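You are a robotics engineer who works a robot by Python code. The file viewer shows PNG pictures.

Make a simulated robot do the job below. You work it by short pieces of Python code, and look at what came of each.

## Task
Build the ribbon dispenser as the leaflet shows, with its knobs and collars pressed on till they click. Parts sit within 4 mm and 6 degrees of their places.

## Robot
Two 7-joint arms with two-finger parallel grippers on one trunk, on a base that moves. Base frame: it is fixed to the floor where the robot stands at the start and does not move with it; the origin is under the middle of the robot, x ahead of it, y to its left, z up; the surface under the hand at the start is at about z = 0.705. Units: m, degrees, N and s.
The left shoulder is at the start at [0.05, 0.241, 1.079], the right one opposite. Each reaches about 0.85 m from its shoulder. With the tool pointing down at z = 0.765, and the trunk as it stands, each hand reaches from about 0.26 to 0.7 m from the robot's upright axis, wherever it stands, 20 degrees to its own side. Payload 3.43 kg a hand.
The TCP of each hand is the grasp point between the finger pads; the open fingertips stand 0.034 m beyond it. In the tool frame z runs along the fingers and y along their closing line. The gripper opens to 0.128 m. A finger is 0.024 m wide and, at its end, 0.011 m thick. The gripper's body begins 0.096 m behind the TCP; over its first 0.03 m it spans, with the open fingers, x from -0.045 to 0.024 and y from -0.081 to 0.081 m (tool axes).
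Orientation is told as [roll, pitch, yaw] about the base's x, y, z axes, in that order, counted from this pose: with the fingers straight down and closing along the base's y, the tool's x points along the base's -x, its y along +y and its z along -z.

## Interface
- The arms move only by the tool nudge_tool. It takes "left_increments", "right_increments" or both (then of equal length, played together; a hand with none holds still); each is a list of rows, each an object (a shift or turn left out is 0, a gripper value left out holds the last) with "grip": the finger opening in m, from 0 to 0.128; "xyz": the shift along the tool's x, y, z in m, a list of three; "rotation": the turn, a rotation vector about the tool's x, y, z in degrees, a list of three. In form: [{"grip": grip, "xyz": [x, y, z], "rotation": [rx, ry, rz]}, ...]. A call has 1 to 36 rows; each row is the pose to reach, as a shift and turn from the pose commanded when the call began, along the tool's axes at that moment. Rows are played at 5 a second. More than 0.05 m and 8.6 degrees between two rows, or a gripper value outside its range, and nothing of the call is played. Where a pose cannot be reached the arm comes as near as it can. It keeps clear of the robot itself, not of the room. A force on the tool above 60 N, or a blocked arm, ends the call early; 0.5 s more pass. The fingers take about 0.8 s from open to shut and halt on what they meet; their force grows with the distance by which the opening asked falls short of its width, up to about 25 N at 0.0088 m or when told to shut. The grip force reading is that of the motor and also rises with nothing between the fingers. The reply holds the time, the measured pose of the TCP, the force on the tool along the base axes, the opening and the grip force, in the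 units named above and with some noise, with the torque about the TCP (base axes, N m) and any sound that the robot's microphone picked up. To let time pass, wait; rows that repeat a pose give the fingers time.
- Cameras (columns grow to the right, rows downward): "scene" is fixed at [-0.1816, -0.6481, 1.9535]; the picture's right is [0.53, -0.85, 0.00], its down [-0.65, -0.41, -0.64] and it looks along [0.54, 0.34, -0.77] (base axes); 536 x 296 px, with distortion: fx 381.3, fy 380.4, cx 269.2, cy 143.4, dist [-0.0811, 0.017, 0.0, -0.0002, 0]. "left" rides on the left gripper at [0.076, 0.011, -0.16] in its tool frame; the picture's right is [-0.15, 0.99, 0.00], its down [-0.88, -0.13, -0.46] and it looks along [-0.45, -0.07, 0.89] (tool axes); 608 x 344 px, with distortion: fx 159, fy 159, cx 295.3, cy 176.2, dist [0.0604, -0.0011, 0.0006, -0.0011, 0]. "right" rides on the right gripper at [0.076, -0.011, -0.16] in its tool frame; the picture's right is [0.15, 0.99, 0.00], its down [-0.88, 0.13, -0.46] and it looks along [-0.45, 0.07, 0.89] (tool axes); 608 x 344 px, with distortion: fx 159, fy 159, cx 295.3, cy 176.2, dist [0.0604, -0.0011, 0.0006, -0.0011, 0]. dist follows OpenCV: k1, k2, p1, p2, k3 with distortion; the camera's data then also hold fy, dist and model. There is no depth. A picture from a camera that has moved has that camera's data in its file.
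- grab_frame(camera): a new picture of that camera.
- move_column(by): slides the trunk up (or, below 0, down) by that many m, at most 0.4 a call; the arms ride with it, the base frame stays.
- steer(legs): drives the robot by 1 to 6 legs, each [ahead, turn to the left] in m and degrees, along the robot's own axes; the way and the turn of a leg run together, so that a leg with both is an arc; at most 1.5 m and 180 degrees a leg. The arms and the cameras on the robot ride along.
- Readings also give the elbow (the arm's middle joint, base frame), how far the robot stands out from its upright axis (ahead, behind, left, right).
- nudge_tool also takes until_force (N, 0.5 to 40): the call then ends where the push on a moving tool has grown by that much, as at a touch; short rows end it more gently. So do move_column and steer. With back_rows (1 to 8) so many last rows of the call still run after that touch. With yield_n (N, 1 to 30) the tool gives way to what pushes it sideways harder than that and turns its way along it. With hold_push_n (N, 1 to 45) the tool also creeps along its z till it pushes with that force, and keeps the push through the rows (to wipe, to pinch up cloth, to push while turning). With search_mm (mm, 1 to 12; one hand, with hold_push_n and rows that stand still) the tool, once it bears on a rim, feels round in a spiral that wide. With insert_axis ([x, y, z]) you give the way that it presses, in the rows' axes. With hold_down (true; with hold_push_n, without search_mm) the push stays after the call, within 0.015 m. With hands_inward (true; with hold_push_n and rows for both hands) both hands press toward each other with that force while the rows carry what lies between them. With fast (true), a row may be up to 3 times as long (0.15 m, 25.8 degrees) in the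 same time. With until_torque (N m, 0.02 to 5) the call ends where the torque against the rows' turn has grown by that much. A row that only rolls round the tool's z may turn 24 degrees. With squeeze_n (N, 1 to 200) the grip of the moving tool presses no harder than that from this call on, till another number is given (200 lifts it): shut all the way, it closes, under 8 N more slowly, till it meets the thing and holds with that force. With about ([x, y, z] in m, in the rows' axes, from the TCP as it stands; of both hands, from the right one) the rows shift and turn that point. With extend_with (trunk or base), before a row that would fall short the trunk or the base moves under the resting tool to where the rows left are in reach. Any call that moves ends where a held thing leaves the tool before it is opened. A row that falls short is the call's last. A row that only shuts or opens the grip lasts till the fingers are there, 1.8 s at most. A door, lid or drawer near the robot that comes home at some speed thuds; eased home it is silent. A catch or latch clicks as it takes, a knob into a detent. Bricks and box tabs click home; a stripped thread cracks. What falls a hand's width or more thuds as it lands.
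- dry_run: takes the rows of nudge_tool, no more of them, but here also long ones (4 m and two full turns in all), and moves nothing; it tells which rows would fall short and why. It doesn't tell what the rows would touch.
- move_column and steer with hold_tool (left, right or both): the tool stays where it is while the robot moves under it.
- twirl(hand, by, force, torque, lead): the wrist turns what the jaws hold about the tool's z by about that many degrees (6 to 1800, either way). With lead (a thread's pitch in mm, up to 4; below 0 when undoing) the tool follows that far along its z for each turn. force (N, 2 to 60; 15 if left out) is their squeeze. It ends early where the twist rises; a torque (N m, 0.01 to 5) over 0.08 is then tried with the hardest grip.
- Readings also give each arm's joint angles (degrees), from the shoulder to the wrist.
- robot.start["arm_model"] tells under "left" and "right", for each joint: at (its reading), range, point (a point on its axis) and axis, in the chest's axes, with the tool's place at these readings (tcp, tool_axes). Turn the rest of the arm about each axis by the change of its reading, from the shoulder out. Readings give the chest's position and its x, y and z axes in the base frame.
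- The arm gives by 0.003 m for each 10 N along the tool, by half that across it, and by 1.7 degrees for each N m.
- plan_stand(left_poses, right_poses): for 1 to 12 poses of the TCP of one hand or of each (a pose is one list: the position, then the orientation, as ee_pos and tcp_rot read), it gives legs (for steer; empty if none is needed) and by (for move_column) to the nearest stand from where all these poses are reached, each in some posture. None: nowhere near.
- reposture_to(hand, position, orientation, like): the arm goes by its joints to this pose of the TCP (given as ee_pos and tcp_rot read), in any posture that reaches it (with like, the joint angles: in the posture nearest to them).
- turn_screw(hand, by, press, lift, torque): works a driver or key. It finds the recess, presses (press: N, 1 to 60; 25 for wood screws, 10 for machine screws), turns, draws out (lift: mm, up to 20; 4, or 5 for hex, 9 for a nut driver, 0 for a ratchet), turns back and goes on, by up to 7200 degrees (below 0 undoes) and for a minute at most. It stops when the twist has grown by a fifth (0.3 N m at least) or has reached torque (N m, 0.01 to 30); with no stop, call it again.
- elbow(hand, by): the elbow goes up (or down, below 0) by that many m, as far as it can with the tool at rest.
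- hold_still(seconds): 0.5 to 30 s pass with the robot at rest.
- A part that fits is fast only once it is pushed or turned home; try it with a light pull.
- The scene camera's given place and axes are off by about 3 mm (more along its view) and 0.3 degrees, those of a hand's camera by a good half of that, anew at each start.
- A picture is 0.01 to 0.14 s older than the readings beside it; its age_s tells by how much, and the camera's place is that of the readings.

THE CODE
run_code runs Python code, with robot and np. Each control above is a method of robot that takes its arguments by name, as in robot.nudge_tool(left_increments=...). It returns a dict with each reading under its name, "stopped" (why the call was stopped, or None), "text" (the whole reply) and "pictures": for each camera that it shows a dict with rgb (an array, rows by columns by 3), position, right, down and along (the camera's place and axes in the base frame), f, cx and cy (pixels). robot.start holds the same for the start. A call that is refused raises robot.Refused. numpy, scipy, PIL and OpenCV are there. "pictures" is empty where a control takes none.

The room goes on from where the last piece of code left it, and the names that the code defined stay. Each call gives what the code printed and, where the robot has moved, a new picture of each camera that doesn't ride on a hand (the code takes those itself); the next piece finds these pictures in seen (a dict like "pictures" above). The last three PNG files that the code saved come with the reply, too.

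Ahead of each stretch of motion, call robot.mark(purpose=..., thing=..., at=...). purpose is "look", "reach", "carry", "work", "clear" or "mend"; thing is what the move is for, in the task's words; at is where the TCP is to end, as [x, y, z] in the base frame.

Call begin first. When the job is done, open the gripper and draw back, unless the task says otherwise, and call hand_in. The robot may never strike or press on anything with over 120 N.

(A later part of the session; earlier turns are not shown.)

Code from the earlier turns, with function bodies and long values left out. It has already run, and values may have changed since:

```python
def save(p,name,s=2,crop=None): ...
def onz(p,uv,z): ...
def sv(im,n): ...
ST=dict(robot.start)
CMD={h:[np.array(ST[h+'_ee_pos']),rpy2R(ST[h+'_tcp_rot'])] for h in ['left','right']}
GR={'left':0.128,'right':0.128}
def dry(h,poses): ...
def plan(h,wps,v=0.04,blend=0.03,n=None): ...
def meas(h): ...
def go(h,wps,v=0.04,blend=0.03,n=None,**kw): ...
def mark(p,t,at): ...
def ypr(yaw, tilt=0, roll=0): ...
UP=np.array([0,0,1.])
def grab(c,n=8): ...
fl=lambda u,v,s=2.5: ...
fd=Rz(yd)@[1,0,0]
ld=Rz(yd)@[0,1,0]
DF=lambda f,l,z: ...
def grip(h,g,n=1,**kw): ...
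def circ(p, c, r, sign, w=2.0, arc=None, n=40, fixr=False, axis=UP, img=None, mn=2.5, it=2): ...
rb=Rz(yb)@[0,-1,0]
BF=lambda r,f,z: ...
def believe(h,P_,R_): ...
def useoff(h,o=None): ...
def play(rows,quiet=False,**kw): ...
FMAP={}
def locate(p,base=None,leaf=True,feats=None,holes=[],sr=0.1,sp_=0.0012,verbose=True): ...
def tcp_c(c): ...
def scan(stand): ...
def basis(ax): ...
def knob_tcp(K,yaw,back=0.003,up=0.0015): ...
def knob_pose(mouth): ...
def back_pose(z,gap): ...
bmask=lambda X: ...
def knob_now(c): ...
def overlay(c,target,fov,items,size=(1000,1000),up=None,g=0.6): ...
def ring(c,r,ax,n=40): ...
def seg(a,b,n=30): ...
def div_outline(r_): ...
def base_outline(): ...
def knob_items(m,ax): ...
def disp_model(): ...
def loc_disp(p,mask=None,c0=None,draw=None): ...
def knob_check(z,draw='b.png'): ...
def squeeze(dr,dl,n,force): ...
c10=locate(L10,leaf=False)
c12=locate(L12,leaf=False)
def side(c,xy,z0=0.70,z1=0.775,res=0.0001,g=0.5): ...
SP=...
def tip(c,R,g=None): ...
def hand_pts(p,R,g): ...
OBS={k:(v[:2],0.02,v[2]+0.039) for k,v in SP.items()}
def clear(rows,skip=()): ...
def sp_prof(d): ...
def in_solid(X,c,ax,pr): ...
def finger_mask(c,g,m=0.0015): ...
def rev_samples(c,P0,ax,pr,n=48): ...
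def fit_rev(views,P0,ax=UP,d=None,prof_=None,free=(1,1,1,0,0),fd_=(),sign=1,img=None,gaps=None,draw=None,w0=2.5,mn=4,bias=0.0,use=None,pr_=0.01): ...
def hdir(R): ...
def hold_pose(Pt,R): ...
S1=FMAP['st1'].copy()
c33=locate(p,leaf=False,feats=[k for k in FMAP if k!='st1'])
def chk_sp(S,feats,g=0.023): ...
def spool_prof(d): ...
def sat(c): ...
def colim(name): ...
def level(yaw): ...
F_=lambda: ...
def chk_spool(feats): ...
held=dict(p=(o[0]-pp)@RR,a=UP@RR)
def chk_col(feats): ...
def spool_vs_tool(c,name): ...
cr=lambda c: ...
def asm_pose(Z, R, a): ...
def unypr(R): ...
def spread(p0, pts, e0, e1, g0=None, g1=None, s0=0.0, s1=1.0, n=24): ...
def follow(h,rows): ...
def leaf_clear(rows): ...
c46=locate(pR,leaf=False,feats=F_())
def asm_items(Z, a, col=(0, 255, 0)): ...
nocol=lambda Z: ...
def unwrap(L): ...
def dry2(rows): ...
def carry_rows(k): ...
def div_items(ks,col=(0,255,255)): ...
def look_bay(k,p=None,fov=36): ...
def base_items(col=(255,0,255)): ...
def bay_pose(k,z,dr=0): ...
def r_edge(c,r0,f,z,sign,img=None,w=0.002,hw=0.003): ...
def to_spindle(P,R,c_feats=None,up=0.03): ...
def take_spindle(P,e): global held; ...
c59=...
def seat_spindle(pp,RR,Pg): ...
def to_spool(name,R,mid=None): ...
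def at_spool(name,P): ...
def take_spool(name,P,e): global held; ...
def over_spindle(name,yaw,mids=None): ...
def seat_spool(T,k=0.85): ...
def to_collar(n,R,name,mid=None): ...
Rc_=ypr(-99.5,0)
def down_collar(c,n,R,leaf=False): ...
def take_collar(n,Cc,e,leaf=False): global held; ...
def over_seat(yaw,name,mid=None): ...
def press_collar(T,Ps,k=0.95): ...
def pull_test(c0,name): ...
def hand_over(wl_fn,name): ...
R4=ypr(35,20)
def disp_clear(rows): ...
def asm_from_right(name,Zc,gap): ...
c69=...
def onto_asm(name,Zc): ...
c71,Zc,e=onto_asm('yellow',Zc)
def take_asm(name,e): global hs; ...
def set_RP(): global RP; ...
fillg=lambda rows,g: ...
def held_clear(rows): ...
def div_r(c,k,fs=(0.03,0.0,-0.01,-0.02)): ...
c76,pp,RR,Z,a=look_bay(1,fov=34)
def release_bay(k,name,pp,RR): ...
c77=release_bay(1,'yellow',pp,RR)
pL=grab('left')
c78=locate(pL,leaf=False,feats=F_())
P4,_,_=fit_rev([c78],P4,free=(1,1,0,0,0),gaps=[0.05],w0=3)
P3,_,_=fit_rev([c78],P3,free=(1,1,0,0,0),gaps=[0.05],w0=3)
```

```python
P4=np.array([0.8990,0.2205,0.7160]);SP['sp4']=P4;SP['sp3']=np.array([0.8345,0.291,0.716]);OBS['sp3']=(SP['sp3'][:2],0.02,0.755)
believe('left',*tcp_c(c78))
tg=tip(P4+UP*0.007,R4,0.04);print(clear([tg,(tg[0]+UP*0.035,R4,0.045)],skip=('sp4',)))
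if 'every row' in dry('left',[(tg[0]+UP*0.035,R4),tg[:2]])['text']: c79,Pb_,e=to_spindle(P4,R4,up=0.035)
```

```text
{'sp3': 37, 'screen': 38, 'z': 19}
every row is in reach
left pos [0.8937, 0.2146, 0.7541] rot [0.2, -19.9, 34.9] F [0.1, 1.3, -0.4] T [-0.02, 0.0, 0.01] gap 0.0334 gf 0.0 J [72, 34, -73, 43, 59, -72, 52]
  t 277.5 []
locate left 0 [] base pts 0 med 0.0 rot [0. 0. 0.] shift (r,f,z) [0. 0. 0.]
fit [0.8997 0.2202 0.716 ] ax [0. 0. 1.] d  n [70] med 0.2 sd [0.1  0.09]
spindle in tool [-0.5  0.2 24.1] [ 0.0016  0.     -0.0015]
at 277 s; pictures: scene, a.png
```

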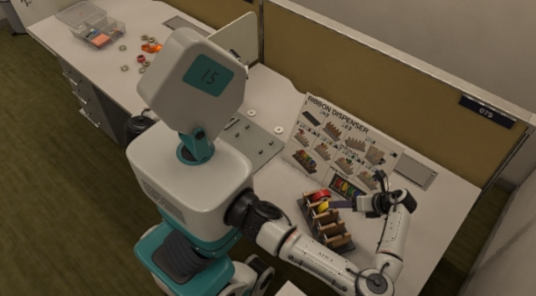

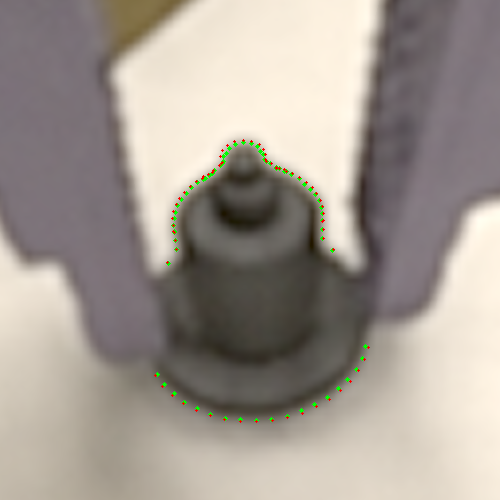

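```python
def take_spindle_far(P,e):
    global held
    z0=meas('left')[0][2];pp,RR=CMD['left'];q=pp+RR[:,1]*(e[1]+0.00045)
    r=play({'left':[(q,RR,GR['left']),(q,RR,0.0)]})
    p=grab('left');c=locate(p,leaf=False);pp,RR=tcp_c(c);zt=(z0+meas('left')[0][2])/2*0.8+0.2*pp[2];print('z',z0,meas('left')[0][2],pp[2])
    c['position']=c['position']+UP*(zt-pp[2]);pp,RR=tcp_c(c)
    fit_rev([c],P,free=(1,1,1,0,0),gaps=[0.023])
    Pg,ag,_=fit_rev([c],P,free=(1,1,0,1,1),gaps=[0.023],draw='a.png')
    Pg0,_,_=fit_rev([c],P,free=(1,1,0,0,0),gaps=[0.023])
    a=(0.5*ag+0.5*UP)@RR;a[1]=0;a/=np.linalg.norm(a)
    held=dict(p=((Pg+Pg0)/2-pp)@RR,a=a);print(held,ag@RR,UP@RR);believe('left',pp,RR);return r,np.degrees(np.arccos(ag[2]))
r,tl=take_spindle_far(Pb_,e)
del OBS['sp4'];useoff('left');pp,RR=CMD['left'];Rl=level(-60)
t1=hold_pose(S1+UP*(0.0097+0.009),Rl)
w=[(pp+UP*0.035-hdir(RR)*0.008,RR),([0.80,0.17,0.81],level(15)),([0.66,0.125,0.805],level(-35)),(t1[0]+UP*0.018,Rl),t1]
rows={'left':plan('left',w,0.045,0.025)};print(len(rows['left']),clear(fillg(rows['left'],0.024)),[(x[0]+x[1]@held['p']).round(3).tolist() for x in rows['left']]);ok=dry2(rows)
```

```text
left pos [0.8916, 0.2159, 0.7531] rot [0.2, -19.9, 34.9] F [0.0, 1.0, -0.1] T [0.04, 0.0, 0.02] gap 0.0234 gf 24.9 J [72, 34, -73, 43, 59, -72, 52]
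  t 278.1 []
locate left 0 [] base pts 0 med 0.0 rot [0. 0. 0.] shift (r,f,z) [0. 0. 0.]
z 0.7541 0.7531 0.7542926995004675
fit [0.9013 0.222  0.7135] ax [0. 0. 1.] d  n [48] med 0.09 sd [0.33 0.2  0.42]
fit [0.9001 0.2213 0.716 ] ax [-0.044 -0.025  0.999] d  n [43] med 0.1 sd [0.16 0.17 0.28 0.27]
fit [0.8995 0.2209 0.716 ] ax [0. 0. 1.] d  n [48] med 0.2 sd [0.11 0.12]
{'p': array([ 0.0042, -0.0004,  0.0386]), 'a': array([-0.3163,  0.    , -0.9486])} [-0.2925  0.0061 -0.9563] [-0.34    0.0013 -0.9404]
15 {'sp3': 47, 'blue': 54, 'screen': 38, 'z': 41} [[0.896, 0.219, 0.744], [0.87, 0.204, 0.76], [0.838, 0.188, 0.766], [0.807, 0.172, 0.772], [0.786, 0.163, 0.771], [0.765, 0.156, 0.771], [0.744, 0.148, 0.77], [0.723, 0.14, 0.769], [0.702, 0.132, 0.768], [0.68, 0.125, 0.768], [0.657, 0.119, 0.766], [0.631, 0.118, 0.763], [0.604, 0.117, 0.76], [0.58, 0.115, 0.753], [0.578, 0.115, 0.739]]
every row is in reach
at 278 s; pictures: scene, a.png
```

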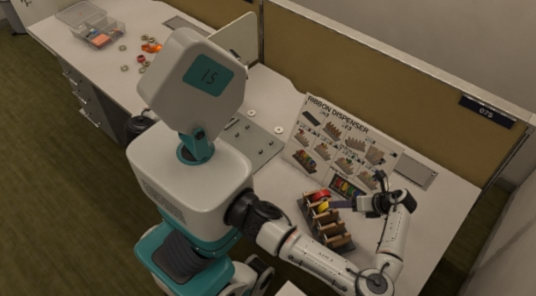

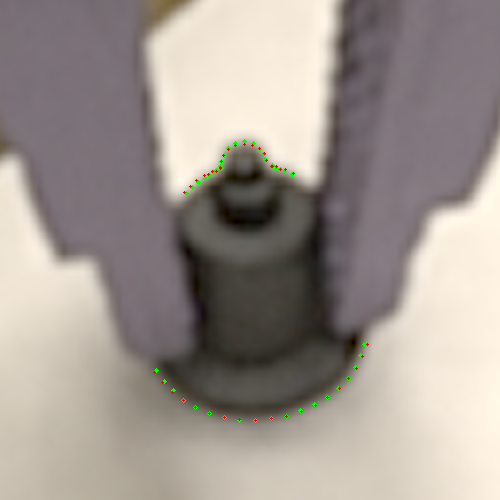

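```python
held=dict(p=np.array([0.0038,-0.0004,0.0389]),a=np.array([-0.335,0,-0.9422]))
Rl=level(-60);t1=hold_pose(S1+UP*(0.0097+0.009),Rl)
w=[(pp+UP*0.035-hdir(RR)*0.008,RR),([0.80,0.17,0.81],level(15)),([0.66,0.125,0.805],level(-35)),(t1[0]+UP*0.018,Rl),t1]
rows={'left':plan('left',w,0.045,0.025)}
if dry2(rows):
    mark('carry','spindle',t1[0]-UP*0.014);r=play(rows)
    c80,pp,RR,Pg=chk_sp(S1,F_())
    for c in (c80,c59,c33):
        p_,R_=tcp_c(c);h0=held['p'] if c is c80 else ([0.003,-0.0004,0.0405] if c is c59 else [0.0037,-0.0005,0.0389])
        x=fit_rev([c],p_+R_@h0,ax=UP,free=(1,1,1,0,0),gaps=[0.023]);print(((x[0]-p_)@R_*1000).round(1))
    save(c80['rgb'][::-1,::-1].copy(),'l.png',2.5)
```

```text
every row is in reach
left pos [0.5707, 0.1227, 0.7752] rot [0.0, -19.4, -60.2] F [0.1, 0.1, -0.2] T [-0.02, 0.01, 0.01] gap 0.0233 gf 24.7 J [56, 87, -74, 128, 81, -58, -13]
  t 281.5 []
locate left 5 ['st2', 'st3', 'col3', 'green', 'blue'] base pts 0 med 1.02 rot [ 0.01  0.11 -0.03] shift (r,f,z) [ 1.43 -0.81  1.62]
fit [0.5743 0.1151 0.7371] ax [ 0.002 -0.003  1.   ] d  n [46] med 0.2 sd [0.1  0.11]
spindle in tool [ 4.3 -0.3 38.7] off [-0.0036 -0.0002  0.0168]
fit [0.575  0.1135 0.7351] ax [0. 0. 1.] d  n [46] med 0.1 sd [0.18 0.37 0.44]
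[ 3.3 -0.5 41.2]
fit [0.5764 0.1137 0.7366] ax [0. 0. 1.] d  n [37] med 0.1 sd [0.2  0.36 0.52]
[ 2.5 -0.3 41.5]
fit [0.5782 0.1142 0.7368] ax [0. 0. 1.] d  n [36] med 0.09 sd [0.13 0.34 0.49]
[ 3.  -0.7 41.2]
at 282 s; pictures: scene, a.png, l.png
```

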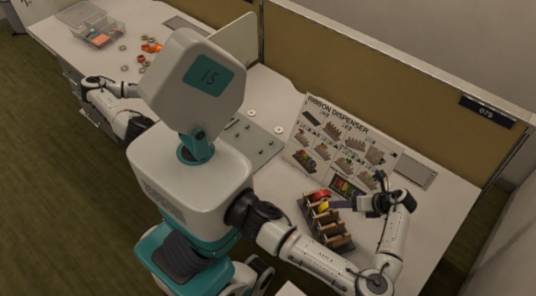

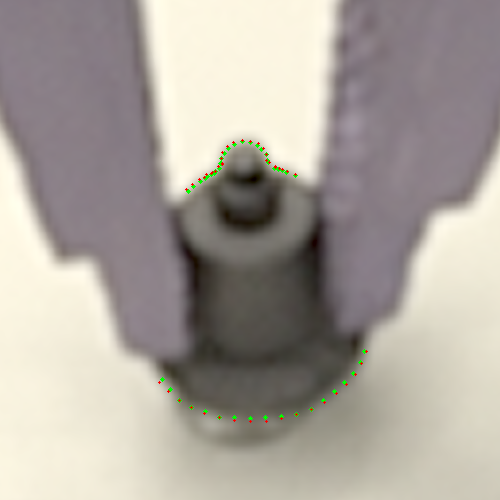

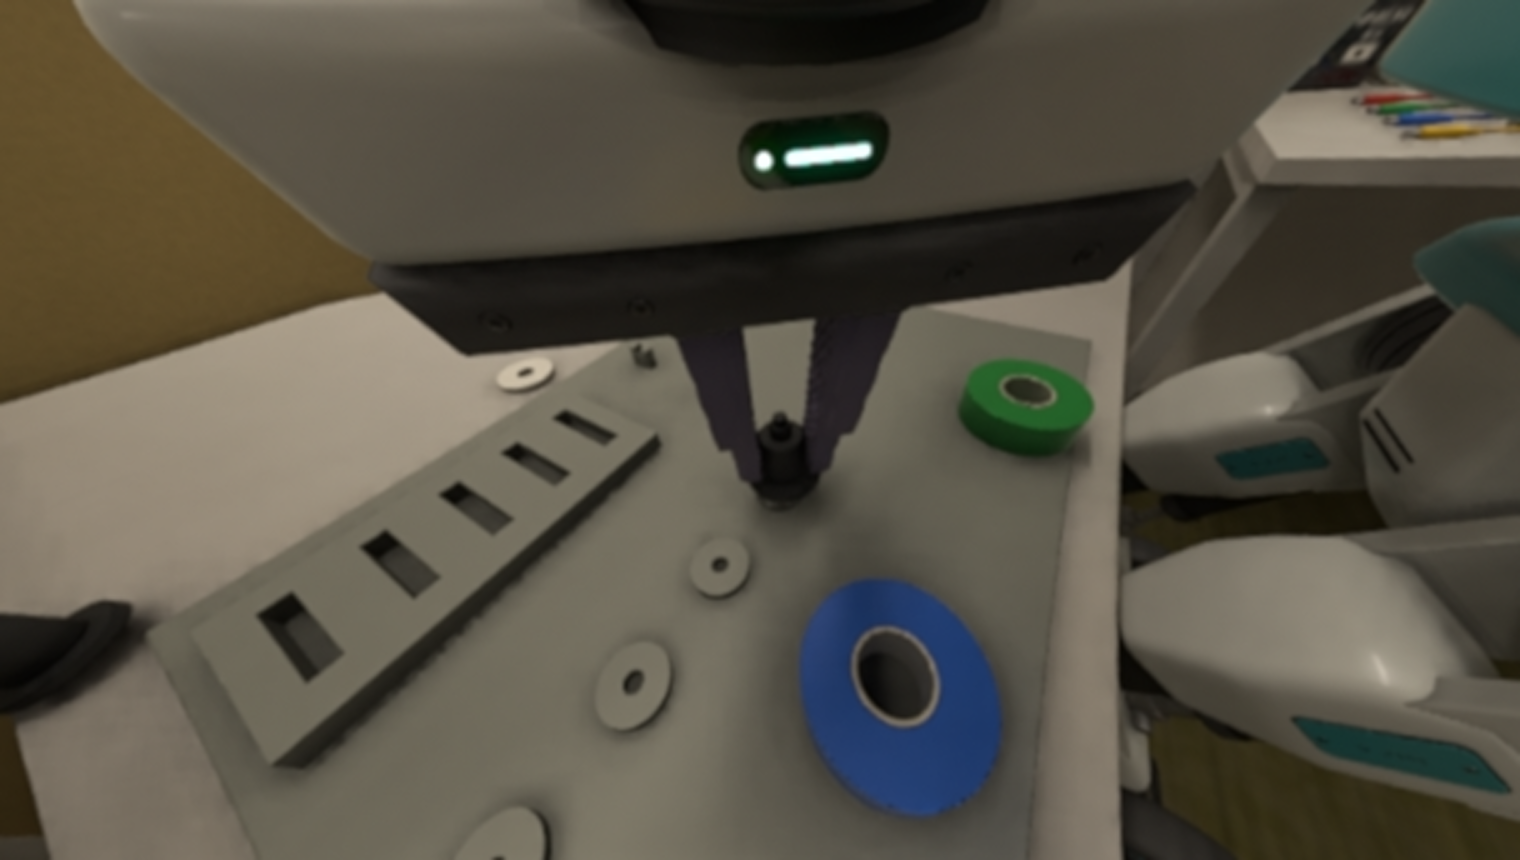

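```python
Pg=pp+RR@[0.004,-0.0004,0.0395];print(Pg-S1)
c81,pp,RR,Pg=seat_spindle(pp,RR,Pg)
```

```text
[-0.0034 -0.0007  0.0162]
left pos [0.5748, 0.124, 0.7625] rot [0.0, -19.4, -60.0] F [0.6, 1.4, 0.6] T [0.01, 0.0, 0.0] gap 0.0233 gf 25.1 J [54, 86, -75, 127, 80, -56, -13]
  t 283.2 ["stopped in row 5 (left hand): the force on the tool changed by as much as was asked; the commanded pose now lies on the row's line, as far along as the tool got"]
locate left 5 ['st2', 'st3', 'col3', 'green', 'blue'] base pts 0 med 1.1 rot [ 0.01  0.18 -0.1 ] shift (r,f,z) [-0.13 -0.25  1.5 ]
fit [0.5782 0.115  0.7243] ax [ 0.001 -0.004  1.   ] d  n [46] med 0.09 sd [0.09 0.09]
spindle in tool [ 4.  -0.4 39.5] off [ 0.0003 -0.0003  0.004 ]
at 283 s; pictures: scene, a.png
```

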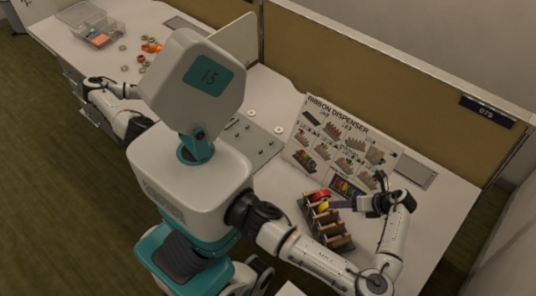

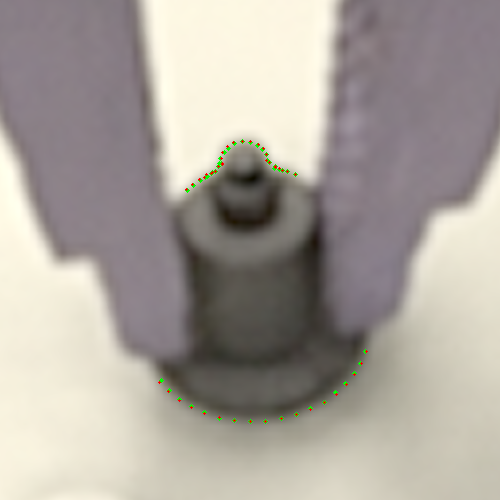

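```python
believe('left',pp,RR);SPN=Pg.copy();SPN[2]=0.7245;SPN[:2]=(SPN[:2]+S1[:2])/2;OBS['stp']=(S1[:2],0.012,0.762)
for yaw,tilt in [(-60,0),(-60,-5),(-80,0),(-100,0),(-100,5)]:
    R=ypr(yaw,tilt);tg=tip(FMAP['green']-UP*0.017,R,0.086)
    rows={'left':plan('left',[(pp+UP*0.052,RR,0.045),(tg[0]+UP*0.055,R,0.09),(tg[0]+UP*0.02,R,0.088),tg],0.035,0.025)}
    print(yaw,tilt,follow('left',rows['left'])[:,3]);dry2(rows)
```

```text
-60 0 [128 130 135 140 142 142 142 142 142]
left hand would fall short: row 6, 7 (row 6: joint 4 at its end (1 is at the shoulder); short by 0.012 m and 1.0 degrees; another posture of the arm reaches the last pose; with extend_with the robot looks for a place from which the rows are in reach)
-60 -5 [128 130 135 139 141 142 141 139 138]
every row is in reach
-80 0 [128 130 135 139 142 142 142 142 142]
left hand would fall short: row 6, 7 (row 6: joint 4 at its end (1 is at the shoulder); short by 0.009 m and 1.0 degrees; another posture of the arm reaches the last pose; with extend_with the robot looks for a place from which the rows are in reach)
-100 0 [128 130 133 135 138 140 142 142 142 142 142 142]
left hand would fall short: row 9, 10 (row 9: joint 4 at its end (1 is at the shoulder); short by 0.011 m and 3.0 degrees; another posture of the arm reaches the last pose; with extend_with the robot looks for a place from which the rows are in reach)
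-100 5 [128 130 132 135 138 140 142 142 142 142 142 142]
left hand would fall short: row 9, 10 (row 9: joint 4 at its end (1 is at the shoulder); short by 0.012 m and 3.0 degrees; another posture of the arm reaches the last pose; with extend_with the robot looks for a place from which the rows are in reach)
at 283 s; pictures: scene
```

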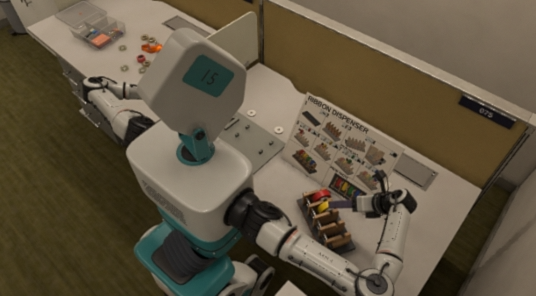

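```python
Rg=ypr(-60,-7)
rows,P=to_spool('green',Rg)
if dry2(rows):
    mark('reach','green spool',rows['left'][-1][0]);r=play(rows);c82,P,e=at_spool('green',P)
```

```text
left pos [0.5748, 0.1241, 0.7625] rot [0.0, -19.4, -60.0] F [-0.9, 0.0, -0.8] T [0.01, 0.0, 0.01] gap 0.0403 gf 0.0 J [54, 86, -75, 127, 80, -56, -13]
  t 283.7 []
{'stp': 19, 'z': 20} {'green': 10, 'z': 33} 9
every row is in reach
left pos [0.4567, 0.0075, 0.7544] rot [0.0, 7.2, -60.3] F [0.8, 0.0, -0.7] T [0.0, -0.03, 0.02] gap 0.0864 gf 0.1 J [61, 47, -85, 137, 69, -99, 36]
  t 286.1 []
locate left 2 ['st2', 'col3'] base pts 0 med 0.41 rot [-0.03 -0.01  0.2 ] shift (r,f,z) [ 2.44 -1.01  2.21]
(array([0.4566, 0.0108, 0.738 ]), np.float64(0.012265162298068566), np.float64(0.05579652289114403), np.float64(1.0)) spool in tool [-0.7  3.4 25.1]
at 286 s; pictures: scene, a.png
```

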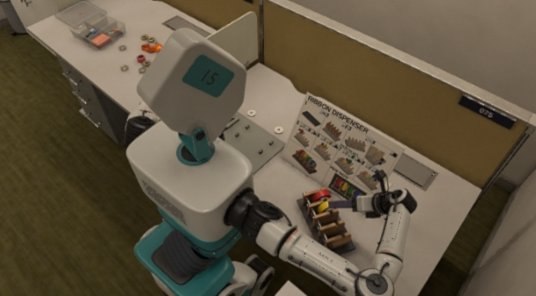

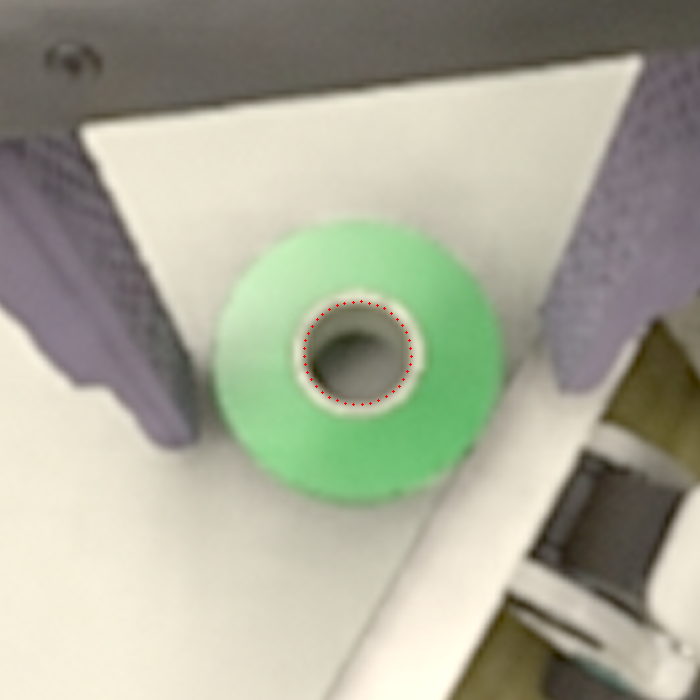

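```python
r=take_spool('green',P,e)
if 0.06<r['left_finger_gap']<0.07: out=over_spindle('green',-60)
if out: c83,T=out
```

```text
left pos [0.4601, 0.0089, 0.753] rot [0.0, 7.2, -60.3] F [0.3, 0.0, 0.5] T [-0.02, 0.02, 0.01] gap 0.065 gf 25.4 J [62, 47, -85, 137, 69, -99, 35]
  t 287.5 []
locate left 2 ['st2', 'col3'] base pts 0 med 0.43 rot [-0.04  0.01  0.1 ] shift (r,f,z) [ 3.3  -1.58  1.98]
(array([0.4572, 0.0107, 0.738 ]), np.float64(0.012326452246487327), np.float64(0.013348192393338024), np.float64(1.0)) [ 0.1243 -0.0005 -0.9922]
{'p': array([-0.0002, -0.0005,  0.0168]), 'a': array([ 0.1243,  0.    , -0.9922])}
every row is in reach
left pos [0.5777, 0.1127, 0.8107] rot [0.0, 7.2, -60.3] F [-0.1, -1.1, -1.0] T [0.03, -0.01, 0.0] gap 0.065 gf 24.7 J [69, 64, -74, 121, 81, -100, 3]
  t 289.3 []
locate left 4 ['st2', 'st3', 'blue', 'st4'] base pts 0 med 0.31 rot [ 0.03  0.01 -0.16] shift (r,f,z) [ 1.96 -1.66  0.62]
(array([0.5751, 0.1149, 0.7943]), np.float64(0.01230491721359986), np.float64(0.09573657489641979), np.float64(1.0)) [-0.3 -0.5 16.8] [-0.0003 -0.0008  1.    ] off [-0.0029 -0.0003  0.0698]
at 289 s; pictures: scene, b.png
```

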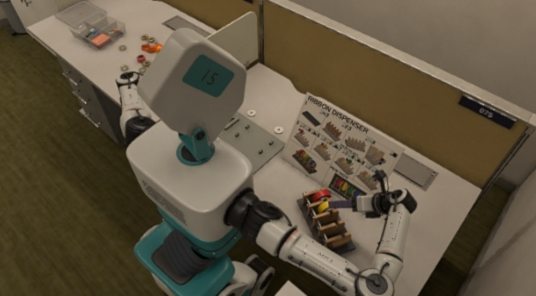

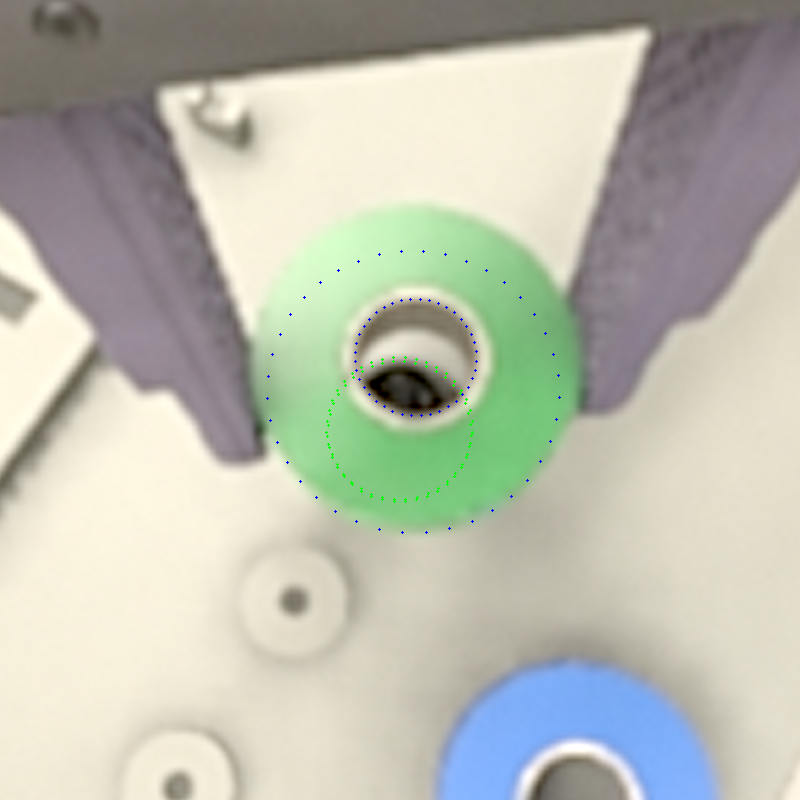

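```python
c84,pp,RR=seat_spool(T,0.9)
```

```text
left pos [0.58, 0.1118, 0.7647] rot [-0.1, 7.2, -60.3] F [-0.2, 0.2, 0.5] T [-0.02, 0.0, -0.01] gap 0.065 gf 25.7 J [64, 62, -76, 118, 75, -94, 2]
  t 292.1 ["stopped in row 10 (left hand): the force on the tool changed by as much as was asked; the commanded pose now lies on the row's line, as far along as the tool got"]
locate left 4 ['st2', 'st3', 'blue', 'st4'] base pts 0 med 0.34 rot [ 0.03  0.06 -0.23] shift (r,f,z) [ 0.72 -0.07  0.67]
top [0.5782 0.1141 0.7479] rel [ 0.0001 -0.0011  0.0234] [ 0.002 -0.001  1.   ]
at 292 s; pictures: scene, b.png
```

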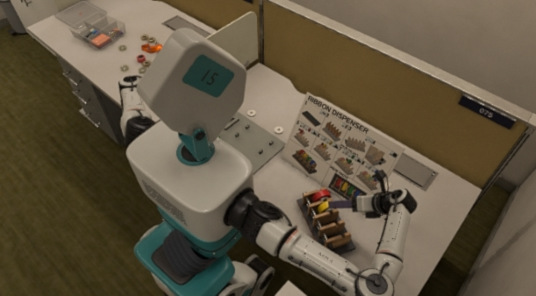

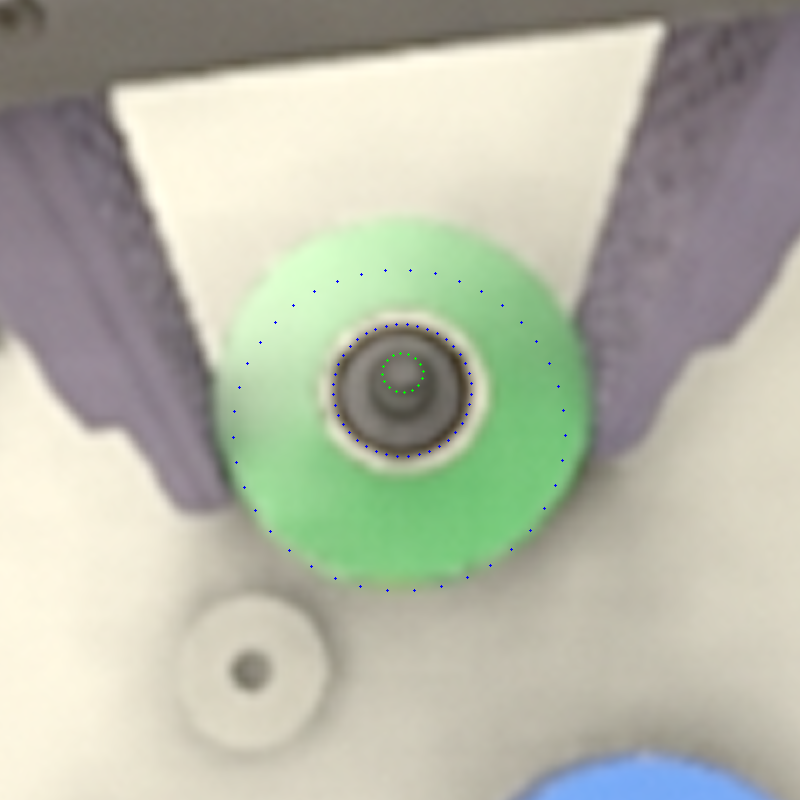

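```python
believe('left',pp,RR);OBS['st']=(S1[:2],0.034,0.751);OBS['stp']=(S1[:2],0.006,0.762)
SPN[:2]=[0.5781,0.1148]
rows=to_collar('col4',Rc_,'green',mid=([0.68,0.02,0.815],ypr(-90,-2)))
if dry2(rows) and leaf_clear(rows['left'])>20:
    mark('reach','collar',rows['left'][-1][0]);r=play(rows);print(ST['left_elbow'])
    p=grab('left');c85=locate(p,leaf=False,feats=F_());pp,RR=tcp_c(c85)
    save(p['rgb'][::-1,::-1].copy(),'l.png',2.5)
    print(pp-CMD['left'][0])
    print(circ(c85,FMAP['col4'],0.0055,1),circ(c85,FMAP['col4'],0.0201,-1))
```

```text
left pos [0.58, 0.1118, 0.7647] rot [-0.1, 7.2, -60.3] F [-0.5, 0.0, 0.8] T [-0.01, 0.01, -0.01] gap 0.08 gf 0.0 J [64, 62, -76, 118, 75, -94, 2]
  t 292.6 []
{'stp': 30, 'st': 26, 'z': 31} 28 11
every row is in reach
left pos [0.7895, -0.0901, 0.7645] rot [-0.2, 0.1, -99.4] F [-0.6, 0.7, 0.2] T [-0.01, -0.02, 0.03] gap 0.0617 gf 0.0 J [76, 12, -77, 51, 73, -89, -55]
  t 295.7 []
[0.5608, 0.1053, 1.0146]
locate left 1 ['col4'] base pts 0 med 0.14 rot [-0.02 -0.02 -0.  ] shift (r,f,z) [ 1.29 -0.25  0.43]
[-0.004  -0.0044 -0.0006]
(array([ 0.7924, -0.0863,  0.7131]), np.float64(0.005738328904517482), np.float64(0.013842870799870611), np.float64(1.0)) (array([ 0.7924, -0.0863,  0.7131]), np.float64(0.01994045763454868), np.float64(0.09113074866127696), np.float64(1.0))
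at 296 s; pictures: scene, l.png
```

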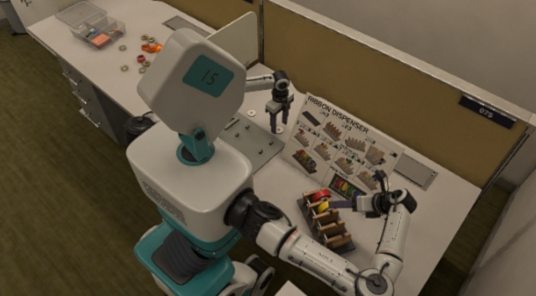

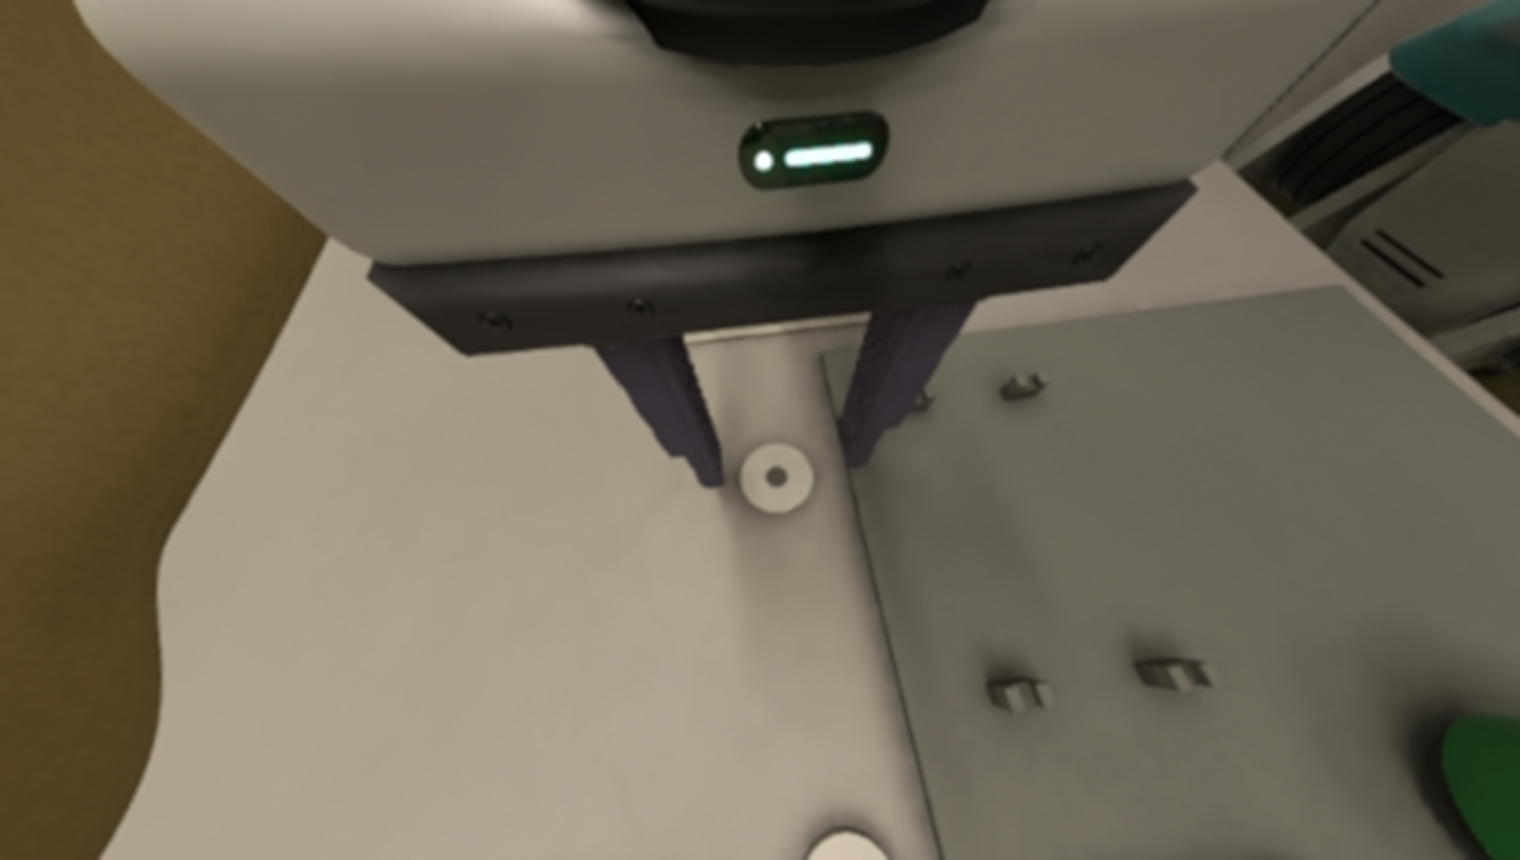

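```python
print(onz(c85,fl(853,500),0.7137)@fd,FMAP['col4']@fd)
c86,Cc,e=down_collar(c85,'col4',Rc_,False)
```

```text
0.7566784598732028 0.7957727933824658
left pos [0.7934, -0.0835, 0.7414] rot [-0.2, 0.1, -99.4] F [0.5, -0.1, -0.1] T [0.0, 0.01, 0.01] gap 0.052 gf 0.1 J [74, 12, -78, 48, 72, -86, -57]
  t 297.2 []
locate left 1 ['col4'] base pts 0 med 0.1 rot [-0.02 -0.01 -0.  ] shift (r,f,z) [ 0.96 -0.13  0.38]
(array([ 0.7924, -0.0863,  0.7131]), np.float64(0.005802953927690264), np.float64(0.08943650096407643), np.float64(1.0)) collar in tool [-1.9  0.3 28.6] [-0.004   0.0007 -1.    ]
at 297 s; pictures: scene, a.png
```

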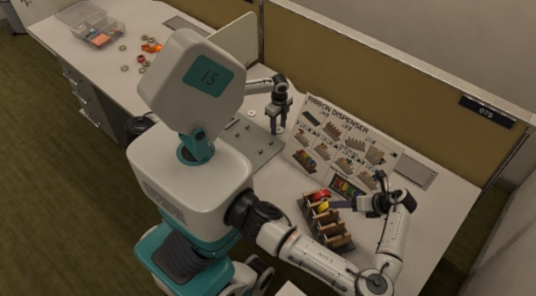

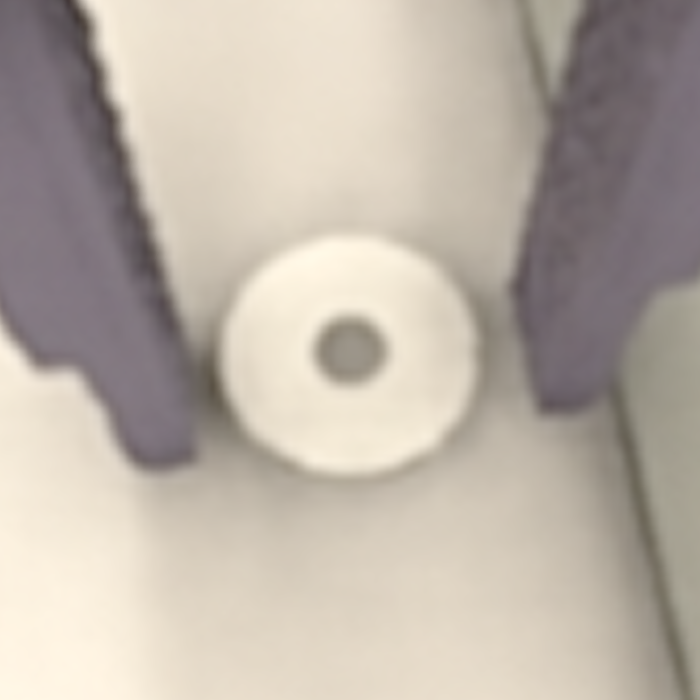

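```python
r=take_collar('col4',Cc,e,False)
if 0.037<r['left_finger_gap']<0.041:
    out=over_seat(-50,'green',mid=([0.70,0.02,0.82],ypr(-85,0)))
    if out: c87,T,Ps=out
```

```text
left pos [0.7942, -0.0865, 0.7421] rot [0.1, -0.1, -99.5] F [0.1, -0.7, 1.0] T [-0.01, 0.02, -0.03] gap 0.0378 gf 25.0 J [74, 12, -77, 48, 72, -86, -57]
  t 298.4 []
locate left 1 ['col4'] base pts 0 med 0.08 rot [-0.02  0.    0.  ] shift (r,f,z) [0.84 0.51 0.42]
(array([ 0.7924, -0.0862,  0.7131]), np.float64(0.0057833481554320585), np.float64(0.019603053155356823), np.float64(1.0)) collar in tool [-0.3 -0.5 29.5]
{'stp': 31, 'st': 32, 'z': 32} [-50.  29.   0.]
every row is in reach
left pos [0.576, 0.1122, 0.8014] rot [0.3, -0.2, -50.6] F [-0.8, 0.1, 0.5] T [-0.01, -0.01, 0.0] gap 0.0378 gf 24.5 J [63, 70, -69, 124, 80, -91, 9]
  t 301.2 []
locate left 4 ['st2', 'st3', 'blue', 'st4'] base pts 0 med 0.22 rot [ 0.02  0.03 -0.18] shift (r,f,z) [ 1.86 -0.48 -0.2 ]
(array([0.5757, 0.1127, 0.7732]), np.float64(0.0054226632767959415), np.float64(0.0516193134266385), np.float64(1.0)) [-0.5 -0.4 29.5] [ 0.0001 -0.0025  1.    ] off [-0.0024 -0.0021  0.0487]
fit [0.5781 0.1144 0.7488] ax [0. 0. 1.] d  n [44] med 0.3 sd [0.13 0.15]
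at 301 s; pictures: scene, b.png
```

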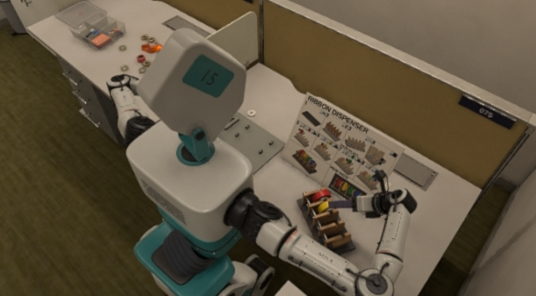

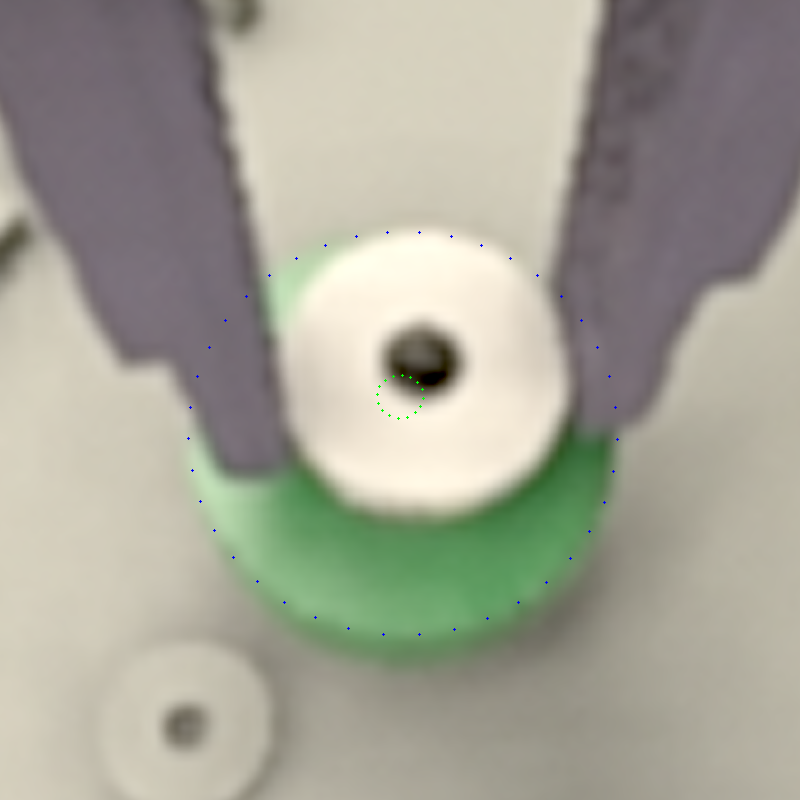

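```python
r,c88,pp,RR=press_collar(T,Ps,1.0)
```

```text
left pos [0.5793, 0.1158, 0.7859] rot [0.3, -0.2, -50.6] F [0.2, -0.1, 1.0] T [0.0, -0.01, -0.03] gap 0.0378 gf 25.1 J [61, 69, -70, 123, 78, -89, 8]
  t 303.8 ['heard: snap', "stopped in row 9 (left hand): the force on the tool changed by as much as was asked; the commanded pose now lies on the row's line, as far along as the tool got"]
locate left 4 ['st2', 'st3', 'blue', 'st4'] base pts 0 med 0.39 rot [ 0.04  0.11 -0.2 ] shift (r,f,z) [ 0.29 -0.21  1.12]
top [0.5783 0.1152 0.7571] rel [0.0002 0.0004 0.0326] [ 0.    -0.003  1.   ]
rim (array([0.5782, 0.1153, 0.7571]), np.float64(0.02015657186047125), np.float64(0.10320723823790648), np.float64(0.975)) [-0.1 -0.5 29.5]
at 304 s; pictures: scene, b.png
```

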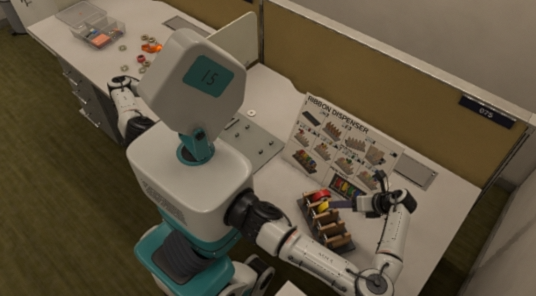

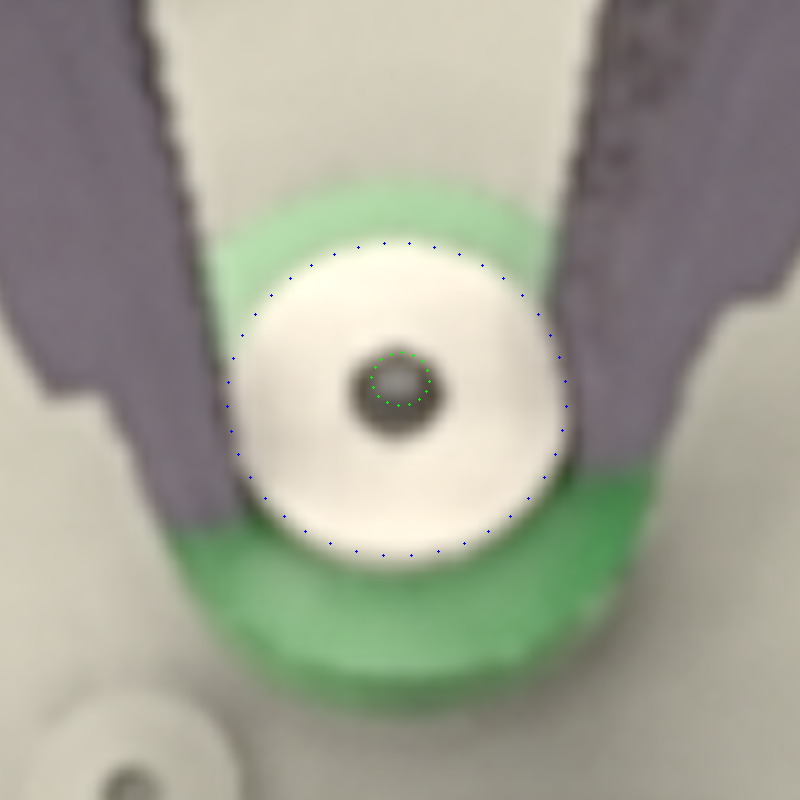

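```python
c89=pull_test(c88,'green')
P3=SP['sp3'];print(P3@fd,P3@ld)
sv(np.hstack([overlay(c78,P3+ld*0.03-fd*0.05,50,[(seg(DF(0.62,0.452,z),DF(0.9,0.452,z),60),col) for z,col in[(0.707,(255,0,0)),(0.717,(0,255,0)),(0.727,(0,0,255))]]+[(seg(DF(0.6,0.44,0.7068),DF(0.9,0.44,0.7068),60),(255,255,0))],(900,800),up=UP),
 overlay(c69,P3+ld*0.03-fd*0.05,35,[(seg(DF(0.62,0.452,z),DF(0.9,0.452,z),60),col) for z,col in[(0.707,(255,0,0)),(0.717,(0,255,0)),(0.727,(0,0,255))]]+[(seg(DF(0.6,0.44,0.7068),DF(0.9,0.44,0.7068),60),(255,255,0))],(900,800),up=UP)]),'a.png')
fit_rev([c78,c69,c71],P3,free=(1,1,1,0,0),gaps=[0.05,0.088,0.08],draw='c.png')
```

```text
left pos [0.5777, 0.1145, 0.7896] rot [0.1, -0.2, -50.8] F [1.1, 0.5, -0.9] T [0.05, -0.02, 0.01] gap 0.0378 gf 25.1 J [62, 69, -70, 124, 78, -90, 9]
  t 304.4 []
locate left 4 ['st2', 'st3', 'blue', 'st4'] base pts 0 med 0.43 rot [ 0.05  0.03 -0.09] shift (r,f,z) [ 2.03 -1.31  0.54]
top [0.5773 0.1147 0.7609] rel [-0.0008 -0.0001  0.0364] [ 0.004 -0.002  1.   ]
rim (array([0.5772, 0.1148, 0.7609]), np.float64(0.020160529711562868), np.float64(0.10627451124883133), np.float64(0.975)) [-0.1 -0.5 29.5]
fit [0.5784 0.1142 0.7491] ax [0. 0. 1.] d  n [43] med 0.1 sd [0.09 0.11]
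fit [0.5772 0.1137 0.7529] ax [0. 0. 1.] d  n [42] med 0.1 sd [0.08 0.11]
[-1.04 -1.07 37.47] [-0.95 -1.19 37.47]
0.7750264811773625 0.42474133713806983
fit [0.8344 0.2912 0.7165] ax [0. 0. 1.] d  n [59, 29, 20] med 0.21 sd [0.14 0.18 0.17]
at 304 s; pictures: scene, b.png, a.png, c.png
```

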